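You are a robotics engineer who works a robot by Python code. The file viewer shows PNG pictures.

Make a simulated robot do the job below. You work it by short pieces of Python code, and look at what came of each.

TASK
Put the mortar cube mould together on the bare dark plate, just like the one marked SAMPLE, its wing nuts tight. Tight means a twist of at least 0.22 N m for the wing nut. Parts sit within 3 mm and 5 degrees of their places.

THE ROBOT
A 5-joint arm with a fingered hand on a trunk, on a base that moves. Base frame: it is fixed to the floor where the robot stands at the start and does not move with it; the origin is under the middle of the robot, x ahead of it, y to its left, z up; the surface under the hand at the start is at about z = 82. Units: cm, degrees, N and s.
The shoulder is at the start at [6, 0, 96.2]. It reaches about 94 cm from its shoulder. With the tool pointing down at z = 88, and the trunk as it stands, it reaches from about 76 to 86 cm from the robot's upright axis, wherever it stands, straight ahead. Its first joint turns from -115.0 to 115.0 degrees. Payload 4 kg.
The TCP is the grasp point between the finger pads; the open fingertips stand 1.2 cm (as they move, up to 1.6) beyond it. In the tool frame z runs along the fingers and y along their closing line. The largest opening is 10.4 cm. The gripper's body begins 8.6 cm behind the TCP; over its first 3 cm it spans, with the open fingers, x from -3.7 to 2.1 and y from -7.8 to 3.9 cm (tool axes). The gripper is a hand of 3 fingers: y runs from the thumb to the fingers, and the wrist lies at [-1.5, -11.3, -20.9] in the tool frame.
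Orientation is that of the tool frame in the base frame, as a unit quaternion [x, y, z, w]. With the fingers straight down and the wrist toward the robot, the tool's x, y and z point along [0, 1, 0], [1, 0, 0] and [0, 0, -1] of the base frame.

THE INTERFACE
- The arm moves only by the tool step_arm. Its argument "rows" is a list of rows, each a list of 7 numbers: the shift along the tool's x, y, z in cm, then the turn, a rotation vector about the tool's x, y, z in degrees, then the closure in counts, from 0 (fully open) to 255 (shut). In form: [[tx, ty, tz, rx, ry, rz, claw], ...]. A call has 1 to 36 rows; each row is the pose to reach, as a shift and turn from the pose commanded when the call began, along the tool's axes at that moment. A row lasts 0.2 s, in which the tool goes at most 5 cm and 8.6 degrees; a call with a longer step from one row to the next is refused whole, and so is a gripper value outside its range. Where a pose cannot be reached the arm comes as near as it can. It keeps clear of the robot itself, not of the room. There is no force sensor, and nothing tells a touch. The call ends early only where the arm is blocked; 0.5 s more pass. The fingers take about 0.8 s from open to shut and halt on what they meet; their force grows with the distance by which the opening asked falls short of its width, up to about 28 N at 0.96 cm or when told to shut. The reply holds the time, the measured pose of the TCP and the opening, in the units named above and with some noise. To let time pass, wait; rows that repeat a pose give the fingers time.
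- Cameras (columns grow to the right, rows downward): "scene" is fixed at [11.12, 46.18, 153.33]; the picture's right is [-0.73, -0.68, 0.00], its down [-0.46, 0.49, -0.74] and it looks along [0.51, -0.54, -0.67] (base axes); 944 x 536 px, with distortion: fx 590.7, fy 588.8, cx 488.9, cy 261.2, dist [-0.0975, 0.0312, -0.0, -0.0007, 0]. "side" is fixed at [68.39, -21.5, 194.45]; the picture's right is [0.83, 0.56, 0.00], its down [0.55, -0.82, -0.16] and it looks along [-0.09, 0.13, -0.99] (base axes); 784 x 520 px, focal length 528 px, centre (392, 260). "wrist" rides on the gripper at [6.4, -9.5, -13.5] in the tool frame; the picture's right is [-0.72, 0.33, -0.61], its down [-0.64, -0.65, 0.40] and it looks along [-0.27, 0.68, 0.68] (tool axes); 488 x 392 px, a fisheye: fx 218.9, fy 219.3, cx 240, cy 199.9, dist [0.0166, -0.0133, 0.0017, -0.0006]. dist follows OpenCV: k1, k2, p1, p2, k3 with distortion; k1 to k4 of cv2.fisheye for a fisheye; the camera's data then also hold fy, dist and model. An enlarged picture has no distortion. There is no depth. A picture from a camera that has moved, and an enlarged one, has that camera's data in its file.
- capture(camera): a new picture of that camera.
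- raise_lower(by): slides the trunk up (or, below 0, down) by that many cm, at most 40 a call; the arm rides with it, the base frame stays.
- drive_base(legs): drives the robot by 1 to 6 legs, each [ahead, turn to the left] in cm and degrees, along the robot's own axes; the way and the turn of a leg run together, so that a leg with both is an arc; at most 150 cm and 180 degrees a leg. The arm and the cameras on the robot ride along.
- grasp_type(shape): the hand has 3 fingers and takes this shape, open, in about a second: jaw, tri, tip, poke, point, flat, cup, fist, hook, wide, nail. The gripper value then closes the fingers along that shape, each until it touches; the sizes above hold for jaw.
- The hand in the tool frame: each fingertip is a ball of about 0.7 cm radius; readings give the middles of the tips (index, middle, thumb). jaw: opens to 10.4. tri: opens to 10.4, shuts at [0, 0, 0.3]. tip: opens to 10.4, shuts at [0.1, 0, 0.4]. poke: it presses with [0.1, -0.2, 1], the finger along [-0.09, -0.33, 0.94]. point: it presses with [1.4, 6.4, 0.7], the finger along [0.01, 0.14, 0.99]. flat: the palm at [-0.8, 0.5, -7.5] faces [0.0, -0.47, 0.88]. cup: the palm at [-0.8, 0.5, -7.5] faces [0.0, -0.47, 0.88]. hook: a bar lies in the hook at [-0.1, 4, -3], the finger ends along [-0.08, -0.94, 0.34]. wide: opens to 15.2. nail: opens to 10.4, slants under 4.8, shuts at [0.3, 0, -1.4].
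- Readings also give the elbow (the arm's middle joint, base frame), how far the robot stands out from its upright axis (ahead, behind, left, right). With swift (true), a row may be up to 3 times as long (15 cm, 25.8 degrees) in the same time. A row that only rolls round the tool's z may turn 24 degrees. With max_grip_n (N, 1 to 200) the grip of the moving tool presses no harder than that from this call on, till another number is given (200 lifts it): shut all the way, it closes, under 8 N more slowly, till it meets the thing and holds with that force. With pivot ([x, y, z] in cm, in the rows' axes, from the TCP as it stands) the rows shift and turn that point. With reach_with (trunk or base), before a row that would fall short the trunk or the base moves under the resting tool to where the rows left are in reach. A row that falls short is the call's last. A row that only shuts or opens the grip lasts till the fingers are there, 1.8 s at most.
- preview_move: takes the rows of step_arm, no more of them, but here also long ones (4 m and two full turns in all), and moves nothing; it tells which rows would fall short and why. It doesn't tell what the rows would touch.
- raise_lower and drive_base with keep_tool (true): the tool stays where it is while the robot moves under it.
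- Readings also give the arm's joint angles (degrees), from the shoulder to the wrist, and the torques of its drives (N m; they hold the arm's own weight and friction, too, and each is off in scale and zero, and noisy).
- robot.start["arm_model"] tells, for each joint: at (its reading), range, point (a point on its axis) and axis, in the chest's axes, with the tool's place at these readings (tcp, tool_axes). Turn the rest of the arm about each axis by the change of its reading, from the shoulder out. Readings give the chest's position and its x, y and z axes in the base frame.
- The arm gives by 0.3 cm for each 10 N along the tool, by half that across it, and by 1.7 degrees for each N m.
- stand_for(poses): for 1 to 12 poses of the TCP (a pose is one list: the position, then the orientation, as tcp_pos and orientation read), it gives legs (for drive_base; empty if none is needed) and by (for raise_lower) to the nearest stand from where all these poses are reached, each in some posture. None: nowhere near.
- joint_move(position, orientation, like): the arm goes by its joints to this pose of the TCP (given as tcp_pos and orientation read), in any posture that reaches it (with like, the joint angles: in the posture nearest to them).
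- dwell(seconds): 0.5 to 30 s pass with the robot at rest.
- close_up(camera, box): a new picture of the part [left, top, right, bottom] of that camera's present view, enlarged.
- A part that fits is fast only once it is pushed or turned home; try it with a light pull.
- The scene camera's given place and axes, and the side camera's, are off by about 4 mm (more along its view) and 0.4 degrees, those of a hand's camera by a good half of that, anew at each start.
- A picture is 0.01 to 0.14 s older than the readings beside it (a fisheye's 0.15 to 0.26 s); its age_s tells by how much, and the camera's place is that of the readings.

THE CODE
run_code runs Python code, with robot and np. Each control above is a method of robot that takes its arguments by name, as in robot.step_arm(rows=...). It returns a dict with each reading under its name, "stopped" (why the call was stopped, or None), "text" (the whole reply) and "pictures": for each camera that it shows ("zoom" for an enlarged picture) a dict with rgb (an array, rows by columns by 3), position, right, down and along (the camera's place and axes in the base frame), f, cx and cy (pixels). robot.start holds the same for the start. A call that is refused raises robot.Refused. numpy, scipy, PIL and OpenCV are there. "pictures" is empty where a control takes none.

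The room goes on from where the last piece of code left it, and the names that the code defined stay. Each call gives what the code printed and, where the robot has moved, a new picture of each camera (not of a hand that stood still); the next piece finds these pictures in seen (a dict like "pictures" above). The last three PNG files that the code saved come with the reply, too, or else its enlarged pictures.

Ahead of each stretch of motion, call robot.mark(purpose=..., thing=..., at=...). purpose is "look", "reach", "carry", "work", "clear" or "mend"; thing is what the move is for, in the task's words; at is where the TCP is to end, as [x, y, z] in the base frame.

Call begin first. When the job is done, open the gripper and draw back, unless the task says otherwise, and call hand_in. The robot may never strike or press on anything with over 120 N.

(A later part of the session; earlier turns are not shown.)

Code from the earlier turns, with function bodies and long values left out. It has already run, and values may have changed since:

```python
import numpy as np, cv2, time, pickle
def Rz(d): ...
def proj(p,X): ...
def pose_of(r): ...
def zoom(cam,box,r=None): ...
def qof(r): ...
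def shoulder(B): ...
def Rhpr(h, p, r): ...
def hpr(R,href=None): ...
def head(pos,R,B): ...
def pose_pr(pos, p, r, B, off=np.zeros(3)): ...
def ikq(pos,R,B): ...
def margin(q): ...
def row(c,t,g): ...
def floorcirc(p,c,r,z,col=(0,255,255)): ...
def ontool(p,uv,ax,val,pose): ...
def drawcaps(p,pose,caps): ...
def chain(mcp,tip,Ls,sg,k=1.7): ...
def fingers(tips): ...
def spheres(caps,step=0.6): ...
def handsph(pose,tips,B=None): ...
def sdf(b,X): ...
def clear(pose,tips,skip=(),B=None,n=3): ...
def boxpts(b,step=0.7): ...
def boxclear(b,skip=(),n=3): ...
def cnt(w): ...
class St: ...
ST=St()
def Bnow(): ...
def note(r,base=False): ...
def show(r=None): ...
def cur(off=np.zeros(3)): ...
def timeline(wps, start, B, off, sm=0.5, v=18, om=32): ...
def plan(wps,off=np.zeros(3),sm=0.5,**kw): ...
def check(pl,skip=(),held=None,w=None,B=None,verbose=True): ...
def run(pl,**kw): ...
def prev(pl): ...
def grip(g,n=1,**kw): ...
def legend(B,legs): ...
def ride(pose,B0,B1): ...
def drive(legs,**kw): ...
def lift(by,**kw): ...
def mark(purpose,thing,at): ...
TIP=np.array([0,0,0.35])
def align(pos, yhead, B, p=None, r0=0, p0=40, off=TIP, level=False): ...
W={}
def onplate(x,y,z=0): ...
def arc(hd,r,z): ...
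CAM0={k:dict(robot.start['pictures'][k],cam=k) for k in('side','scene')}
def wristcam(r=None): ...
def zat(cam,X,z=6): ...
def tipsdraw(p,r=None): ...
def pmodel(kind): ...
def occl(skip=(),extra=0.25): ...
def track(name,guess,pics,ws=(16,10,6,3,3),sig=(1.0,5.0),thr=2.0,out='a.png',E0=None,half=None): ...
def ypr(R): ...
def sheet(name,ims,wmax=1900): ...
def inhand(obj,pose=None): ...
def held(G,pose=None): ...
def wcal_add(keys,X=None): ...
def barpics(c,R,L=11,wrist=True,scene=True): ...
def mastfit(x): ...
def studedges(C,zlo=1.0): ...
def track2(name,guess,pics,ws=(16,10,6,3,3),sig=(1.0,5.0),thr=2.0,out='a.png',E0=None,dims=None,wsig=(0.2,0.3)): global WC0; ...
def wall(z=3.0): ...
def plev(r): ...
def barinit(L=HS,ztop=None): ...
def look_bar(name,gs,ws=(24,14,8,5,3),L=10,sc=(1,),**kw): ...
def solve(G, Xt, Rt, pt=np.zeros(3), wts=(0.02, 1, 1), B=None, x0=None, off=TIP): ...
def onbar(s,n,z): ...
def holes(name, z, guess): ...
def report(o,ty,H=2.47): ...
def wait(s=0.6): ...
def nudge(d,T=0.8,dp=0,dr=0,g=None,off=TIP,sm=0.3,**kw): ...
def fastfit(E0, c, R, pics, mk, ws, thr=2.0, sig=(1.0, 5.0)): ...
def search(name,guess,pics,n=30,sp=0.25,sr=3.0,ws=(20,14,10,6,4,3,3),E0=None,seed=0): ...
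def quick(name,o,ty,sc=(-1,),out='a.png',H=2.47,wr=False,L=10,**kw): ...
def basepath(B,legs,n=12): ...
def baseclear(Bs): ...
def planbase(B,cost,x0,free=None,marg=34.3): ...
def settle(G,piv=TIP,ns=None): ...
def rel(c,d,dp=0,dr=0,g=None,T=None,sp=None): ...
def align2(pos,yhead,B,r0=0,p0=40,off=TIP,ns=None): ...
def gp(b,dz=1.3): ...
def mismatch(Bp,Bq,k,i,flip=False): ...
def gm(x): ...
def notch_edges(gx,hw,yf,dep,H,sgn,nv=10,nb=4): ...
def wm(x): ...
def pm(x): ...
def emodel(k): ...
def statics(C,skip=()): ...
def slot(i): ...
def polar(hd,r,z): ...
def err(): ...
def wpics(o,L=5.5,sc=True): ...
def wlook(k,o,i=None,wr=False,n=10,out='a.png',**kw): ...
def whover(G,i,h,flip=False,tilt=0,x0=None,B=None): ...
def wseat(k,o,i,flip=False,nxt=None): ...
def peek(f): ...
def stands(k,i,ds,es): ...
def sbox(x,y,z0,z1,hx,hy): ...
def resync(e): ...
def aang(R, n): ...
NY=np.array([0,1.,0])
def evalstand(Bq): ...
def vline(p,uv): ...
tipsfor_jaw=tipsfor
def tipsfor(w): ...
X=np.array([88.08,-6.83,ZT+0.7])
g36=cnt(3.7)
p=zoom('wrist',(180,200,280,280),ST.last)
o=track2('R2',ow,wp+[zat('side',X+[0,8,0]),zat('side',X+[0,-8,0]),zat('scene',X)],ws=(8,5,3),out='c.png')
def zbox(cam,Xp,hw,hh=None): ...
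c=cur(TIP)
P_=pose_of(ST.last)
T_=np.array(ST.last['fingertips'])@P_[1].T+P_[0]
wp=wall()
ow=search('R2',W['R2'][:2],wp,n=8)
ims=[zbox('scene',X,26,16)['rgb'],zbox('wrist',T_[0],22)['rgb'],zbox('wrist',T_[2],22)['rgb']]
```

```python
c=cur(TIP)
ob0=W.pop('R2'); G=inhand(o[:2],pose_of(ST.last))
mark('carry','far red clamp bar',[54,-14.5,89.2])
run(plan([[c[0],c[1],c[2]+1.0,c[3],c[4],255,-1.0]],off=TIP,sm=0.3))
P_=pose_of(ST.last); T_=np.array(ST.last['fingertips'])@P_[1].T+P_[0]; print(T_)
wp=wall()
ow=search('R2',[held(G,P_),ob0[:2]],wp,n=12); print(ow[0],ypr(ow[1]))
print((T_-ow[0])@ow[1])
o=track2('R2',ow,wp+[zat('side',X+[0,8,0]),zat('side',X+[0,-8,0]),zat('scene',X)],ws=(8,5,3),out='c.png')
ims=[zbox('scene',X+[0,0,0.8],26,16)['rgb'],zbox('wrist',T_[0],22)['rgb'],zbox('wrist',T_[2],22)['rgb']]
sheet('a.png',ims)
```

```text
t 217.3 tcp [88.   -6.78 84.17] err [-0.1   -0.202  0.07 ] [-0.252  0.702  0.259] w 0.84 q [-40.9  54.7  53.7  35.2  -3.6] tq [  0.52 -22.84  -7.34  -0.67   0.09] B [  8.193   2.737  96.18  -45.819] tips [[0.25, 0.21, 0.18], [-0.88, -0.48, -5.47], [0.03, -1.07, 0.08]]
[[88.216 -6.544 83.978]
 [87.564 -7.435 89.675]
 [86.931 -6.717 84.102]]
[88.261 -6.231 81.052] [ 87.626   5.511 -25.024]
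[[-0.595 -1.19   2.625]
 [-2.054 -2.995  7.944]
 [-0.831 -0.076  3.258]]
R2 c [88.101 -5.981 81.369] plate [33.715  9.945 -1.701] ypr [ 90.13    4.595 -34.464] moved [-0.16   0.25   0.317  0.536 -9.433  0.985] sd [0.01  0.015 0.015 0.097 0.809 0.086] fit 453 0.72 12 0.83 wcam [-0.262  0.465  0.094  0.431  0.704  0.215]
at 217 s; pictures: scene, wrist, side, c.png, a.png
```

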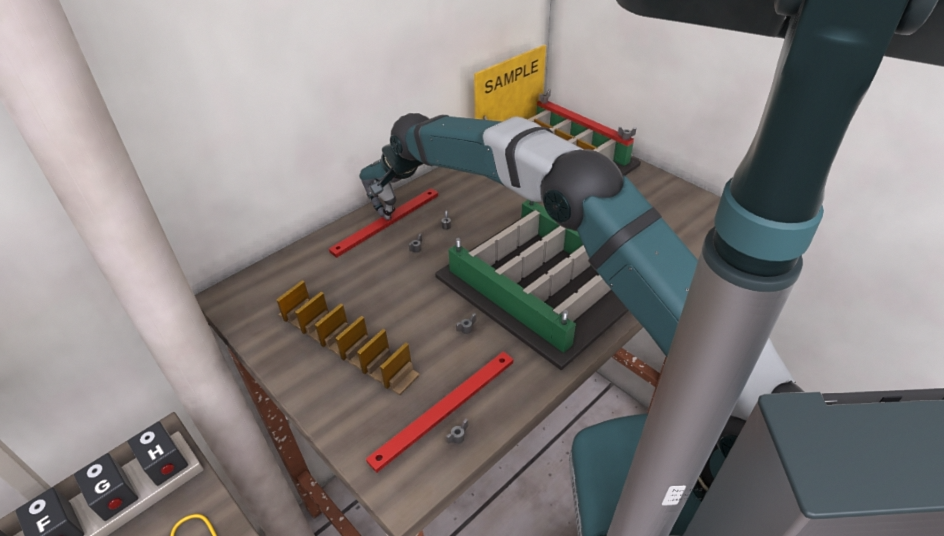

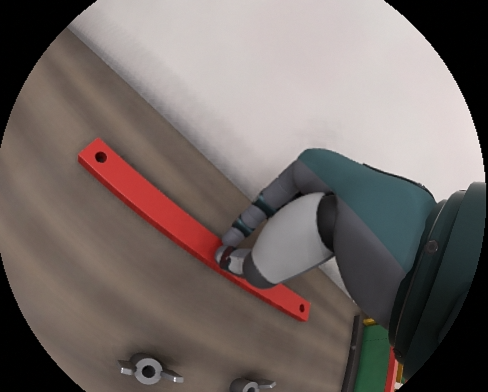

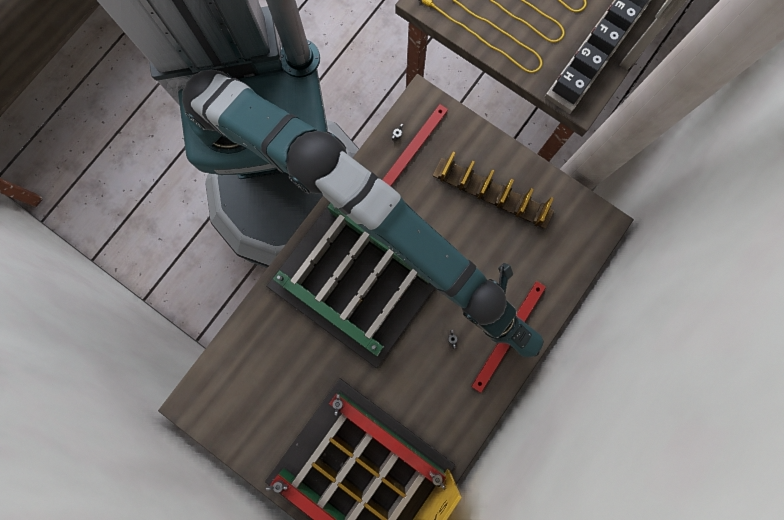

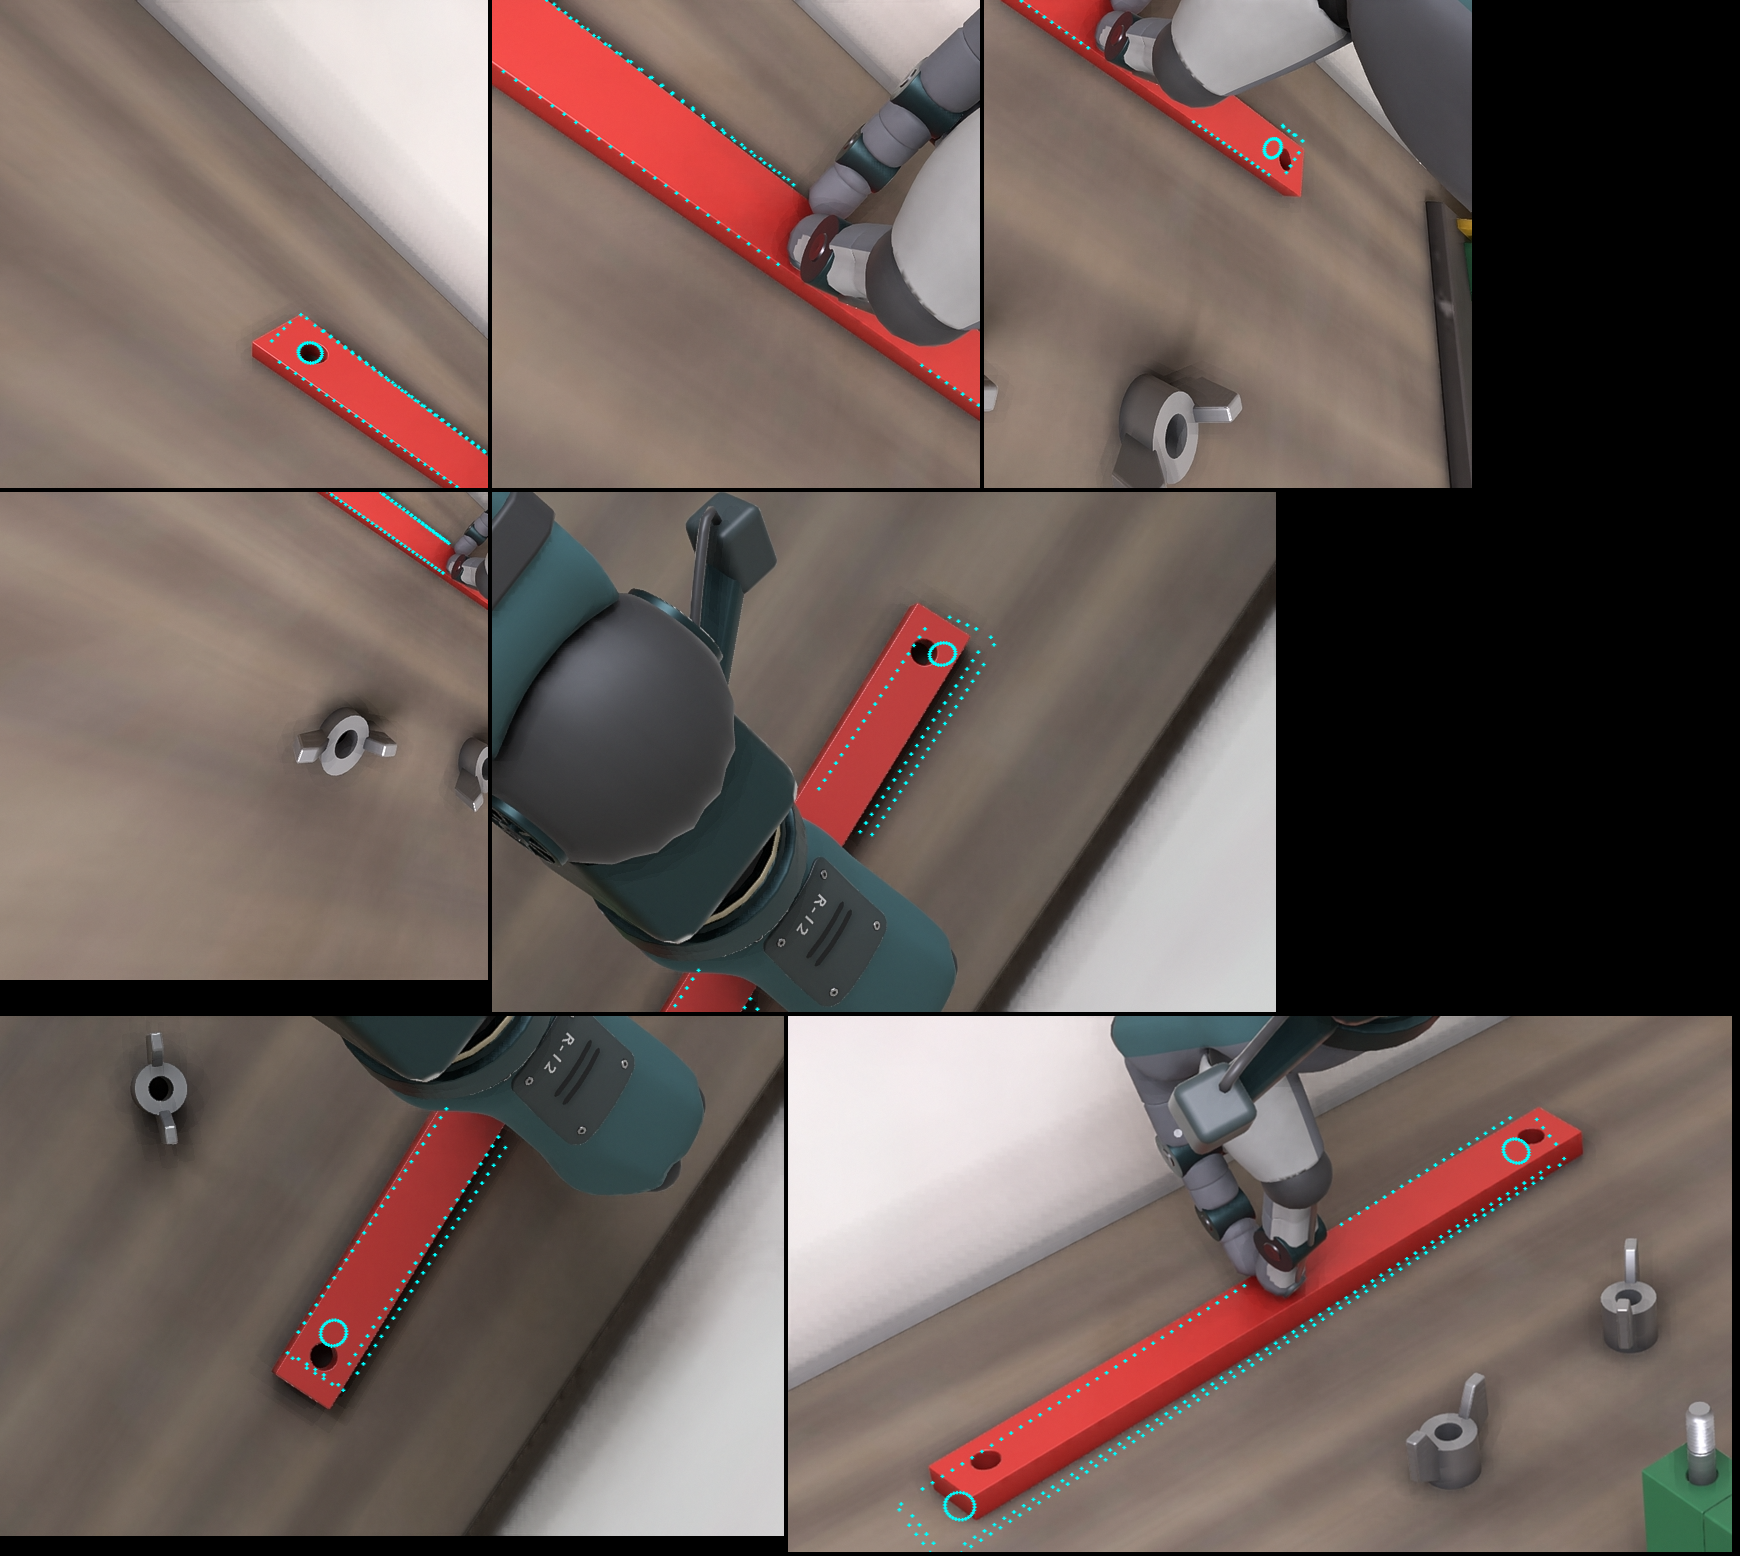

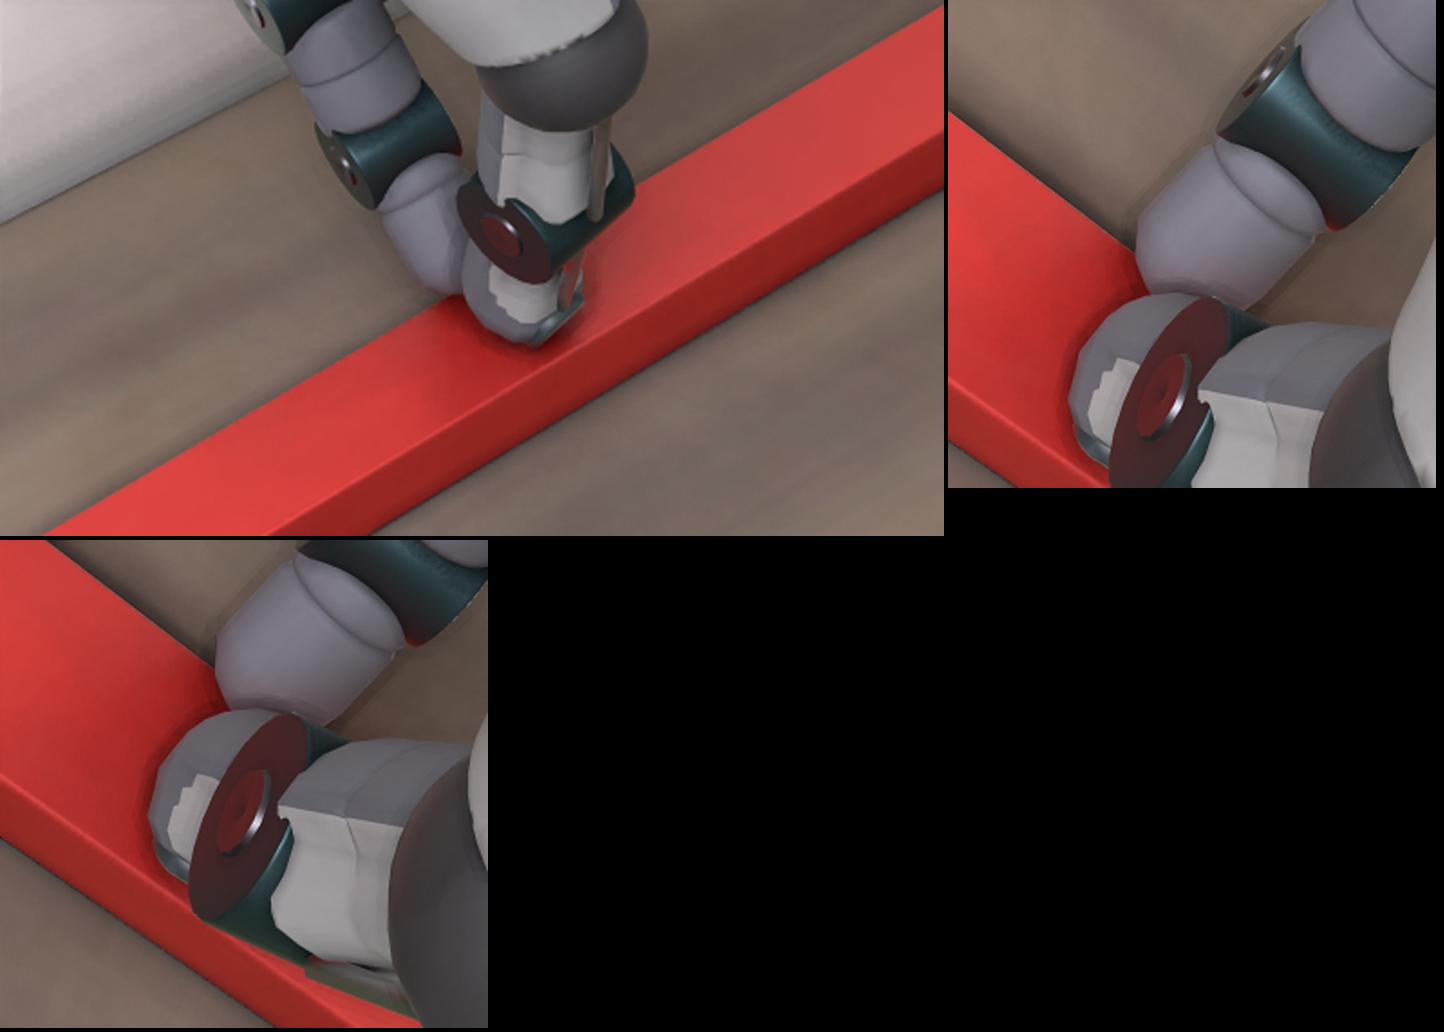

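```python
c=cur(TIP)
mark('mend','far red clamp bar',[87.5,-6.7,85.5])
run(plan([[c[0]-0.5,c[1],c[2]+1.3,c[3],c[4],255,-0.5]],off=TIP,sm=0.3))
r=robot.grasp_type(shape='nail'); note(r); ST.g=0; show()
grip(cnt(3.3),1)
W['R2']=ob0
wp=wall()
g0=(ob0[0]+[-0.6,0.1,0],Rz(90.3))
fp=[zat('side',X+[0,8,0]),zat('side',X+[0,-8,0]),zat('scene',X)]
ow=search('R2',g0,fp,n=12); 
o=track2('R2',ow,wp+fp,ws=(8,5,3),out='c.png')
P_=pose_of(ST.last); T_=np.array(ST.last['fingertips'])@P_[1].T+P_[0]; print(T_)
ims=[zbox('scene',X+[0,0,3],40,24)['rgb'],zbox('wrist',(T_[0]+T_[2])/2,42)['rgb']]
sheet('a.png',ims)
```

```text
t 218.6 tcp [87.47 -6.98 85.37] err [-0.13  -0.402 -0.03 ] [-0.258  0.539  0.21 ] w 0.0 q [-40.8  52.7  55.2  35.6  -3.7] tq [  0.48 -23.33  -8.35  -0.61   0.06] B [  8.207   2.731  96.18  -45.818] tips [[0.24, 0.48, 0.35], [-0.94, -0.38, -5.05], [-0.02, -0.43, 0.28]]
t 219.5 tcp [87.47 -6.99 85.37] err [-0.13  -0.412 -0.03 ] [-0.258  0.539  0.21 ] w 9.37 q [-40.8  52.7  55.2  35.6  -3.7] tq [  0.56 -23.39  -8.19  -0.64   0.08] B [  8.217   2.729  96.18  -45.818] tips [[0.03, 4.98, 0.52], [-0.84, -0.45, -4.78], [-0.03, -5.75, 0.29]]
t 221.6 tcp [87.47 -6.99 85.37] err [-0.13  -0.412 -0.03 ] [-0.258  0.539  0.21 ] w 3.21 q [-40.8  52.7  55.2  35.6  -3.7] tq [  0.4  -23.32  -8.25  -0.68   0.09] B [  8.226   2.726  96.18  -45.818] tips [[0.12, 2.19, -1.41], [-0.86, -0.43, -4.77], [0.15, -2.42, -1.48]]
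R2 c [87.438 -6.753 82.33 ] plate [33.085  9.147 -0.74 ] ypr [92.697  0.036 -0.348] moved [-0.    -0.     0.     0.001 -0.012  0.002] sd [0.004 0.005 0.005 0.029 0.179 0.021] fit 773 1.0 12 1.0 wcam [-0.147  0.75   0.368  0.414  0.372 -0.059]
[[89.678 -6.894 86.754]
 [87.06  -7.652 90.173]
 [85.073 -6.698 86.865]]
at 222 s; pictures: scene, wrist, side, c.png, a.png
```

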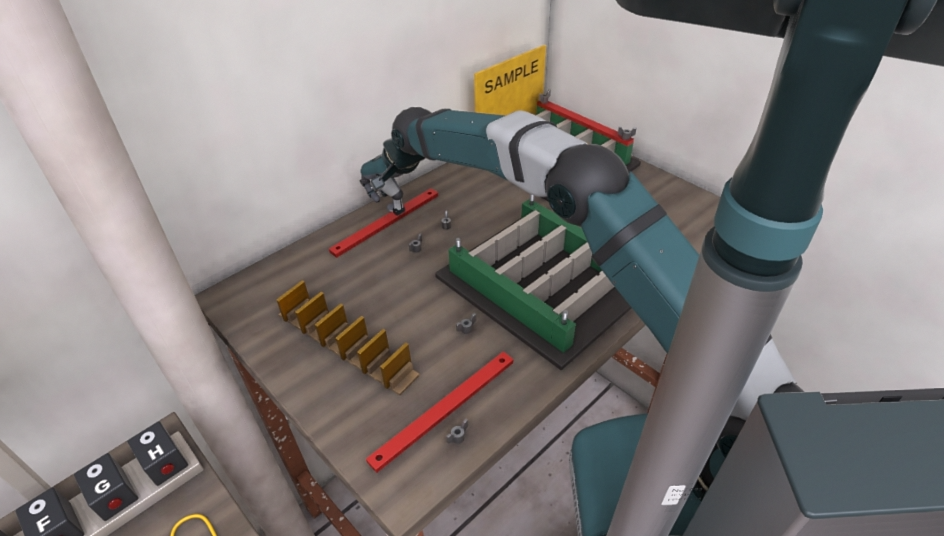

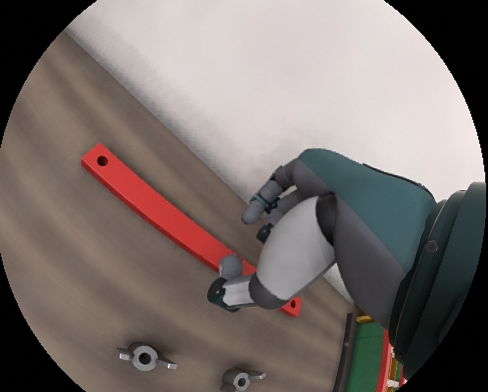

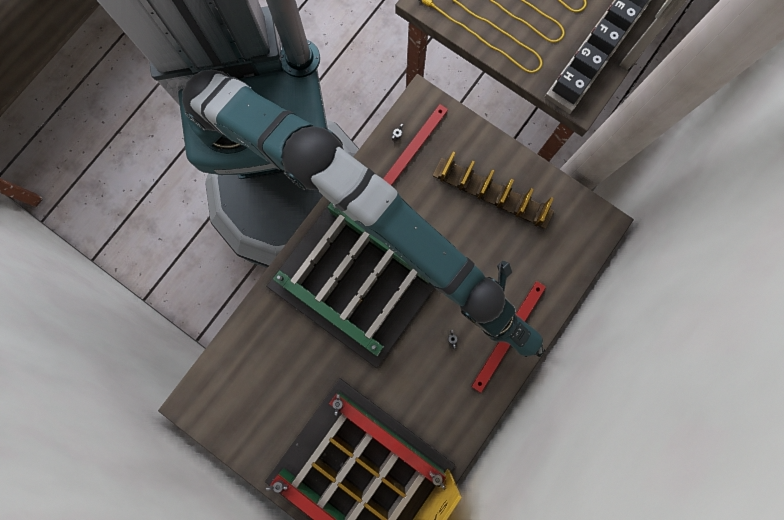

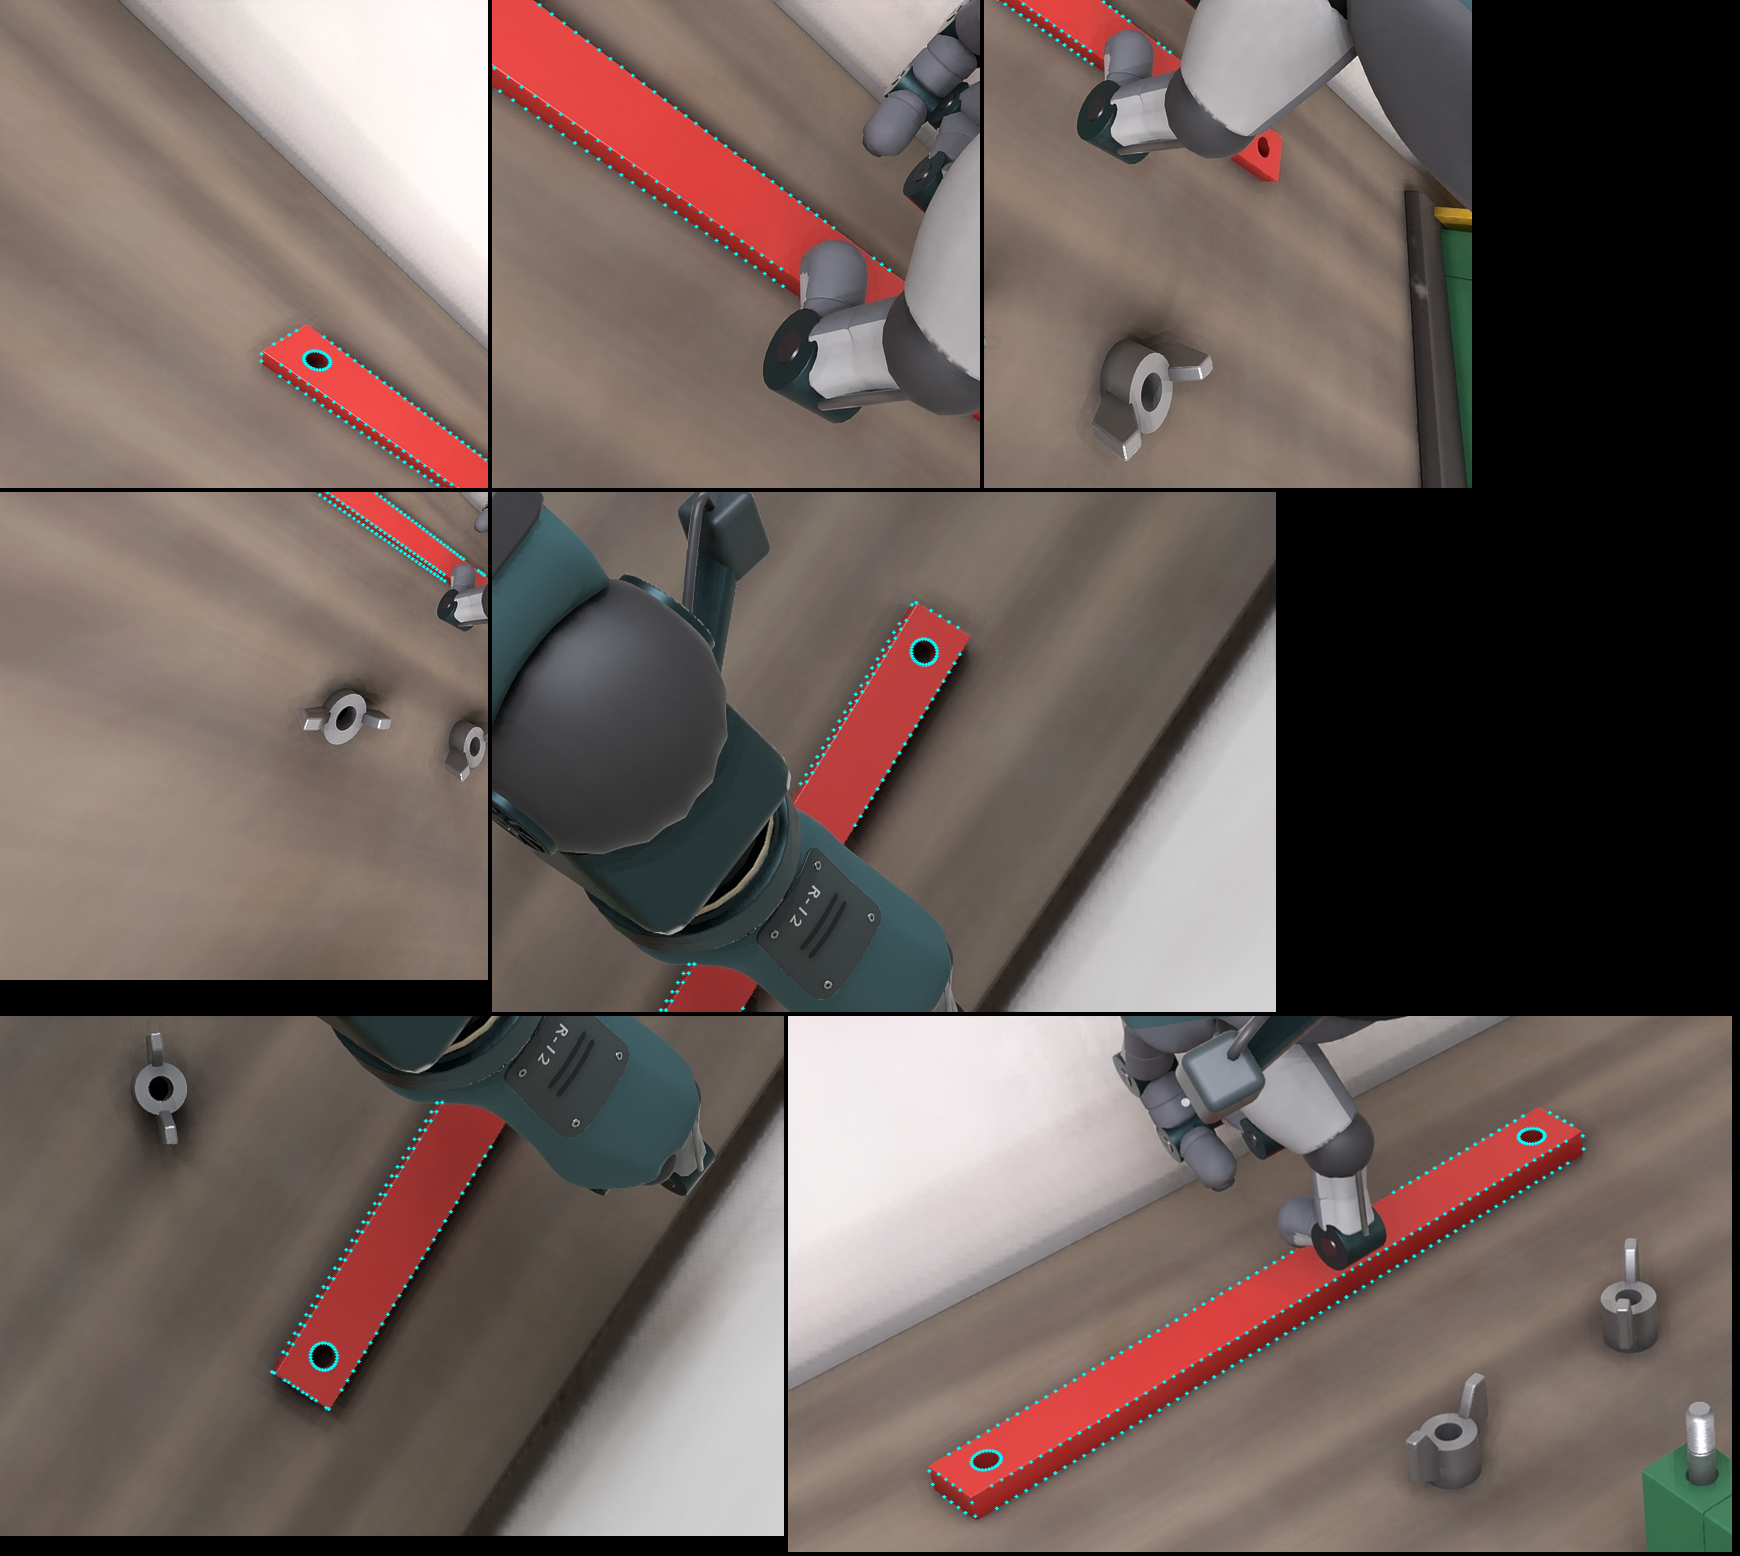

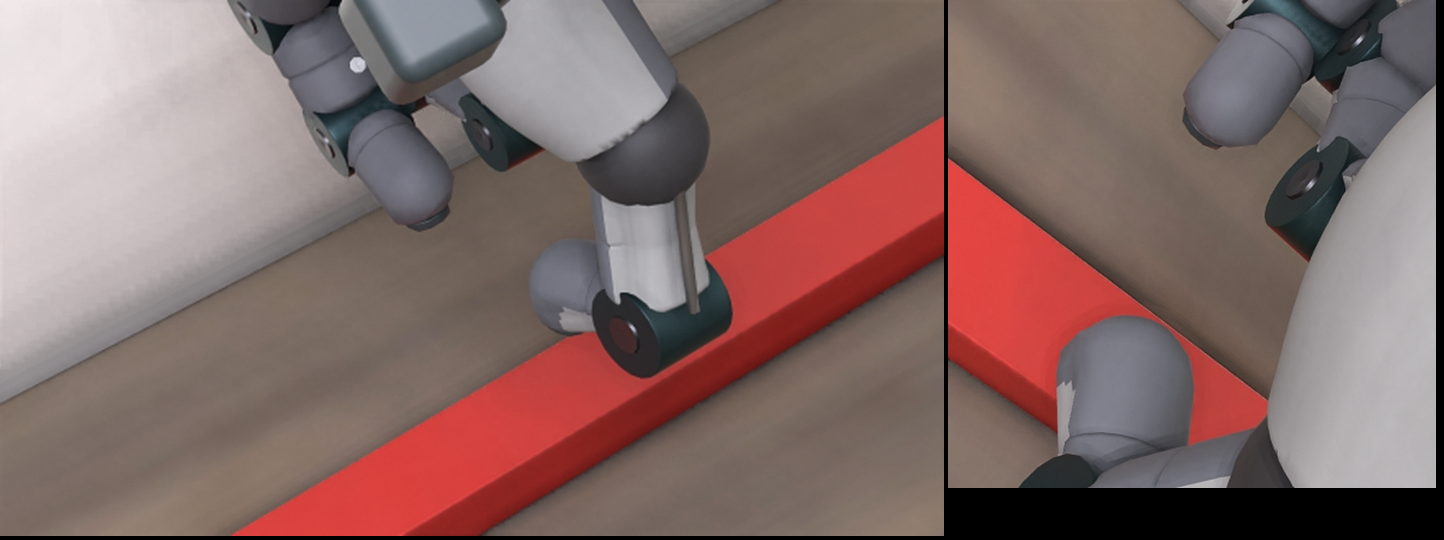

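```python
W['R2']=(o[0],o[1],ob0[2])
ow=search('R2',o[:2],wp,n=8); print(ow[0],ypr(ow[1]))
print((T_-ow[0])@ow[1])
print(cur(np.array([0.13,-0.1,-1.45])), cur(TIP))
p=zbox('scene',X+[0,0,3],40,24); q=zbox('wrist',(T_[0]+T_[2])/2,42)
sheet('a.png',[tipsdraw(p),tipsdraw(q)])
```

```text
[87.362 -6.787 82.38 ] [90.368 -0.188 -0.36 ]
[[-0.108 -2.342  4.36 ]
 [-0.837  0.258  7.798]
 [ 0.119  2.261  4.5  ]]
[87.508 -6.396 86.845 37.043 -3.189] [87.6   -6.59  85.05  37.043 -3.189]
at 222 s; pictures: a.png
```

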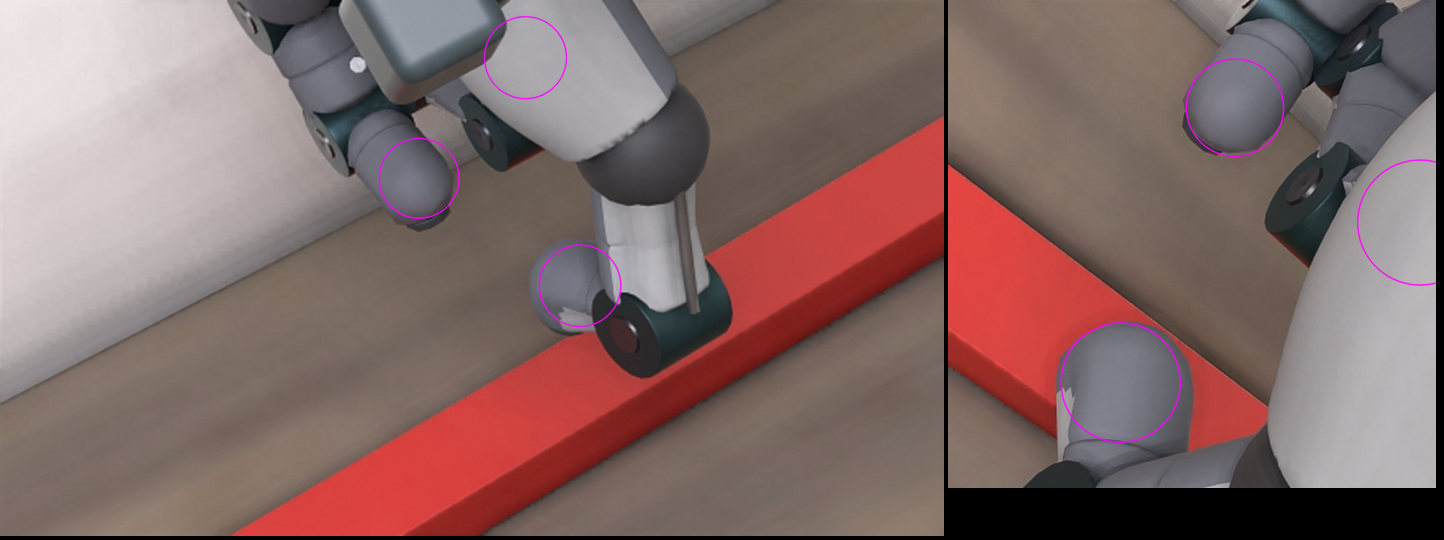

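```python
NT=np.array([0.13,-0.1,-1.45])
def tipsfor(w):
    sh=ST.last['shape']
    if sh=='tip': return np.array([[0.12,w/2+0.7,0.38],[-0.87,-0.3,-4.7],[0,-w/2-0.72,0.3]])
    if sh=='nail' and w<4.8: return np.array([[0.12,w/2+0.6,-1.41],[-0.87,-0.4,-4.77],[0.15,-w/2-0.8,-1.48]])
    if sh=='nail': return np.array([[0.12,w/2+0.7,0.38],[-0.87,-0.3,-4.7],[0,-w/2-0.72,0.3]])
    return tipsfor_jaw(w)
c=cur(NT); B=Bnow()
x,_=align2(c[:3]+[0,0,-4.35],-0.5,B,off=NT,ns=NY); print(x,c)
mark('reach','far red clamp bar',[87.5,-6.75,81.0])
g33=ST.g
run(plan([[c[0],c[1],c[2]-3.0,x[0]+0.8,x[1],g33,-0.6],[c[0],c[1],c[2]-4.35,x[0]+0.8,x[1],g33,-0.7]],off=NT,sm=0.3))
grip(255,1,max_grip_n=10)
def tipsW():
    P_=pose_of(ST.last); return np.array(ST.last['fingertips'])@P_[1].T+P_[0]
T_=tipsW(); wp=wall()
ow=search('R2',o[:2],wp,n=8); print(ow[0],ypr(ow[1]))
print((T_-ow[0])@ow[1])
sheet('a.png',[zbox('scene',X+[0,0,1],40,24)['rgb'],zbox('wrist',(T_[0]+T_[2])/2,42)['rgb']])
```

```text
[37.116 -5.277] [87.508 -6.396 86.845 37.043 -3.189]
t 223.7 tcp [87.54 -6.85 81.28] err [-0.086 -0.241  0.224] [ 0.081  0.372 -0.218] w 3.31 q [-40.9  54.6  58.7  29.2  -5.2] tq [  0.53 -19.94  -5.43  -0.05   0.03] B [  8.228   2.724  96.181 -45.817] tips [[0.24, 2.25, -1.48], [-0.89, -0.4, -4.7], [0.21, -2.36, -1.48]]
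t 224.4 tcp [87.54 -6.87 81.26] err [-0.086 -0.261  0.204] [ 0.002  0.448 -0.383] w 2.62 q [-40.9  54.6  58.8  29.1  -5.2] tq [  0.41 -19.59  -6.09   0.15   0.01] B [  8.231   2.723  96.181 -45.817] tips [[0.31, 1.77, -1.5], [-0.89, -0.4, -4.7], [0.23, -2.05, -1.55]]
[87.35  -6.683 82.194] [90.471 -0.366 -0.33 ]
[[ 0.168 -1.962  0.544]
 [-0.777  0.233  3.813]
 [ 0.181  1.859  0.598]]
at 224 s; pictures: scene, wrist, side, a.png
```

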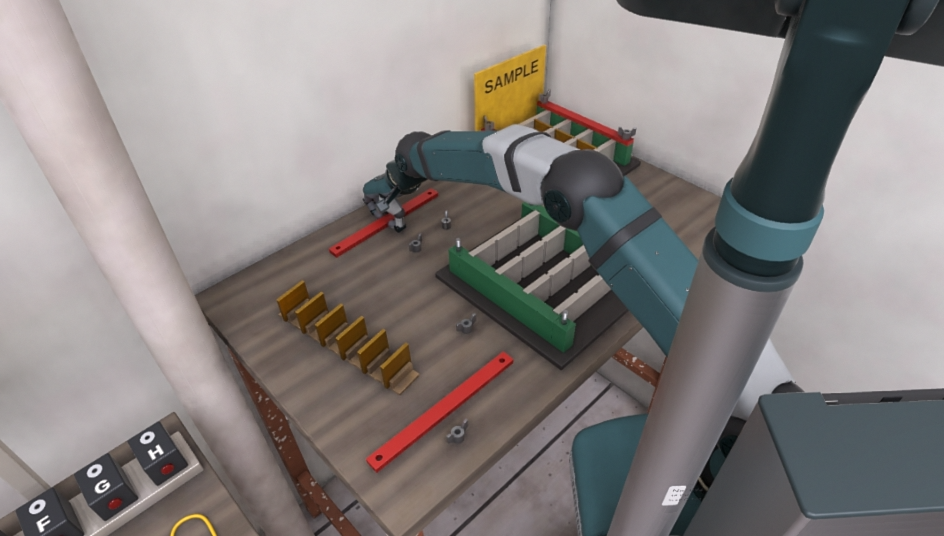

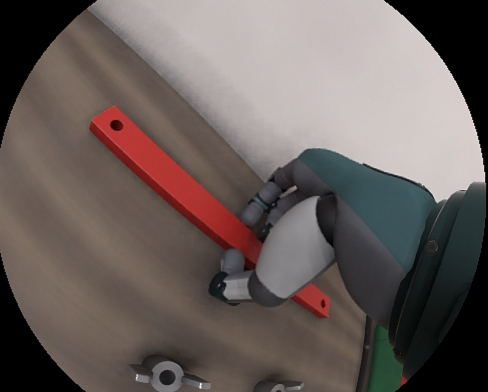

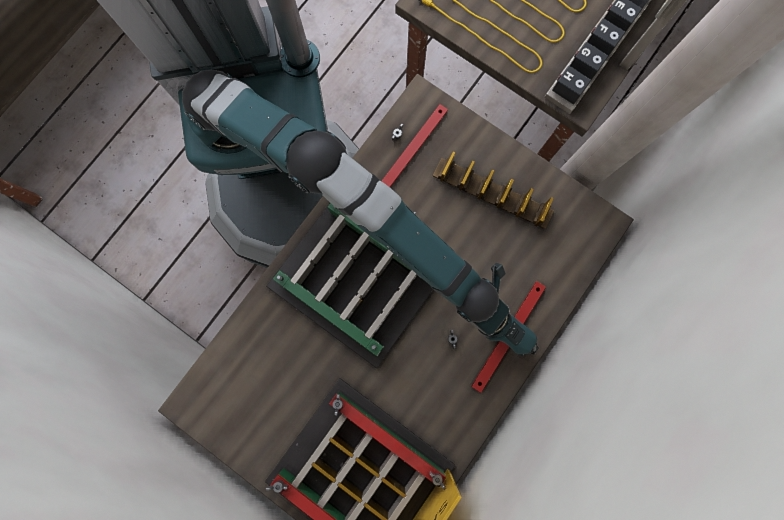

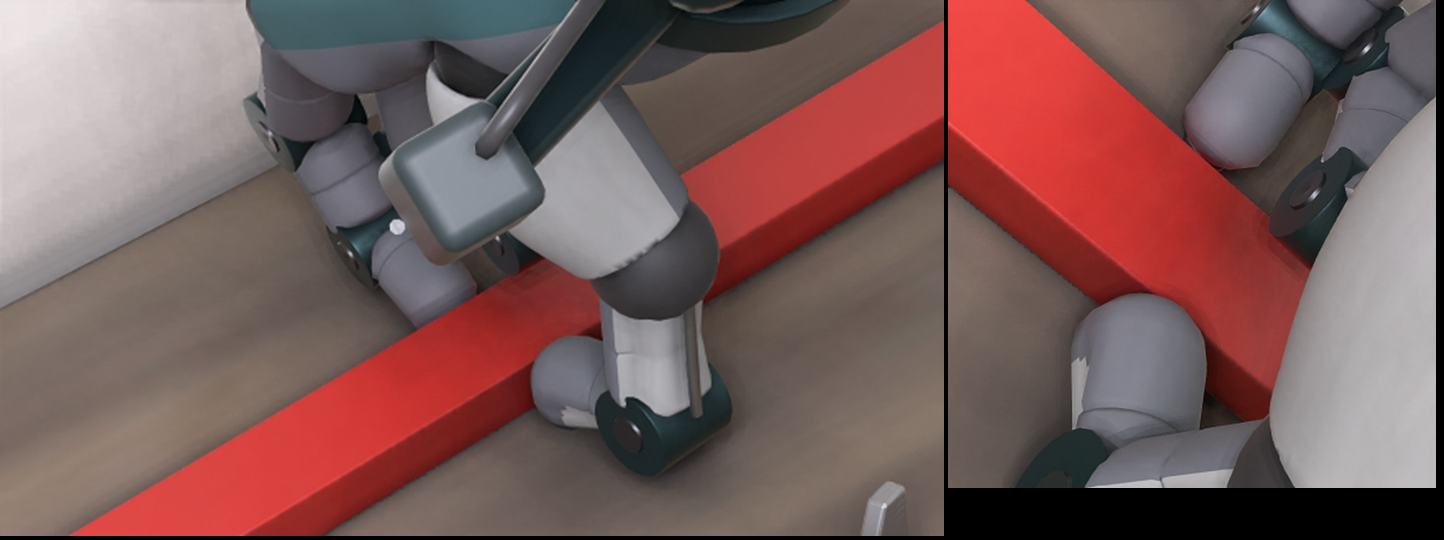

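```python
c=cur(NT)
ob0=W.pop('R2'); G=inhand(ow[:2],pose_of(ST.last))
mark('carry','far red clamp bar',[54,-14.5,87.5])
run(plan([[c[0],c[1],c[2]+1.2,c[3],c[4],255,-0.8]],off=NT,sm=0.3))
P_=pose_of(ST.last); T_=tipsW()
wp=wall(); fp=[zat('side',X+[0,8,0]),zat('side',X+[0,-8,0]),zat('scene',X)]
ow=search('R2',[held(G,P_),ob0[:2]],wp+fp,n=12); print(ow[0],ypr(ow[1]))
o=track2('R2',ow,wp+fp,ws=(8,5,3),out='c.png')
print((T_-o[0])@o[1])
sheet('a.png',[zbox('scene',X+[0,0,2],40,24)['rgb'],zbox('wrist',(T_[0]+T_[2])/2,42)['rgb']])
```

```text
t 226.6 tcp [87.53 -7.   82.27] err [-0.096 -0.391  0.014] [ 0.084  0.698 -0.146] w 1.43 q [-40.9  53.9  58.3  30.5  -5.3] tq [  0.55 -27.01  -9.99  -1.25   0.1 ] B [  8.238   2.721  96.181 -45.817] tips [[0.34, 1.39, -1.16], [-0.86, -0.29, -5.83], [0.36, -1.84, -1.4]]
[87.513 -6.738 83.022] [89.161  1.389  1.023]
R2 c [87.518 -6.738 83.029] plate [33.163  9.165 -0.041] ypr [91.489  1.368  1.012] moved [ 0.005  0.001  0.007  0.02  -0.012 -0.021] sd [0.004 0.005 0.005 0.029 0.185 0.022] fit 660 0.99 12 1.0 wcam [-0.28   0.744  0.325  0.403  0.214  0.172]
[[ 0.137 -1.395  0.411]
 [-0.923  0.372  5.083]
 [ 0.153  1.839  0.587]]
at 227 s; pictures: scene, wrist, side, c.png, a.png
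```

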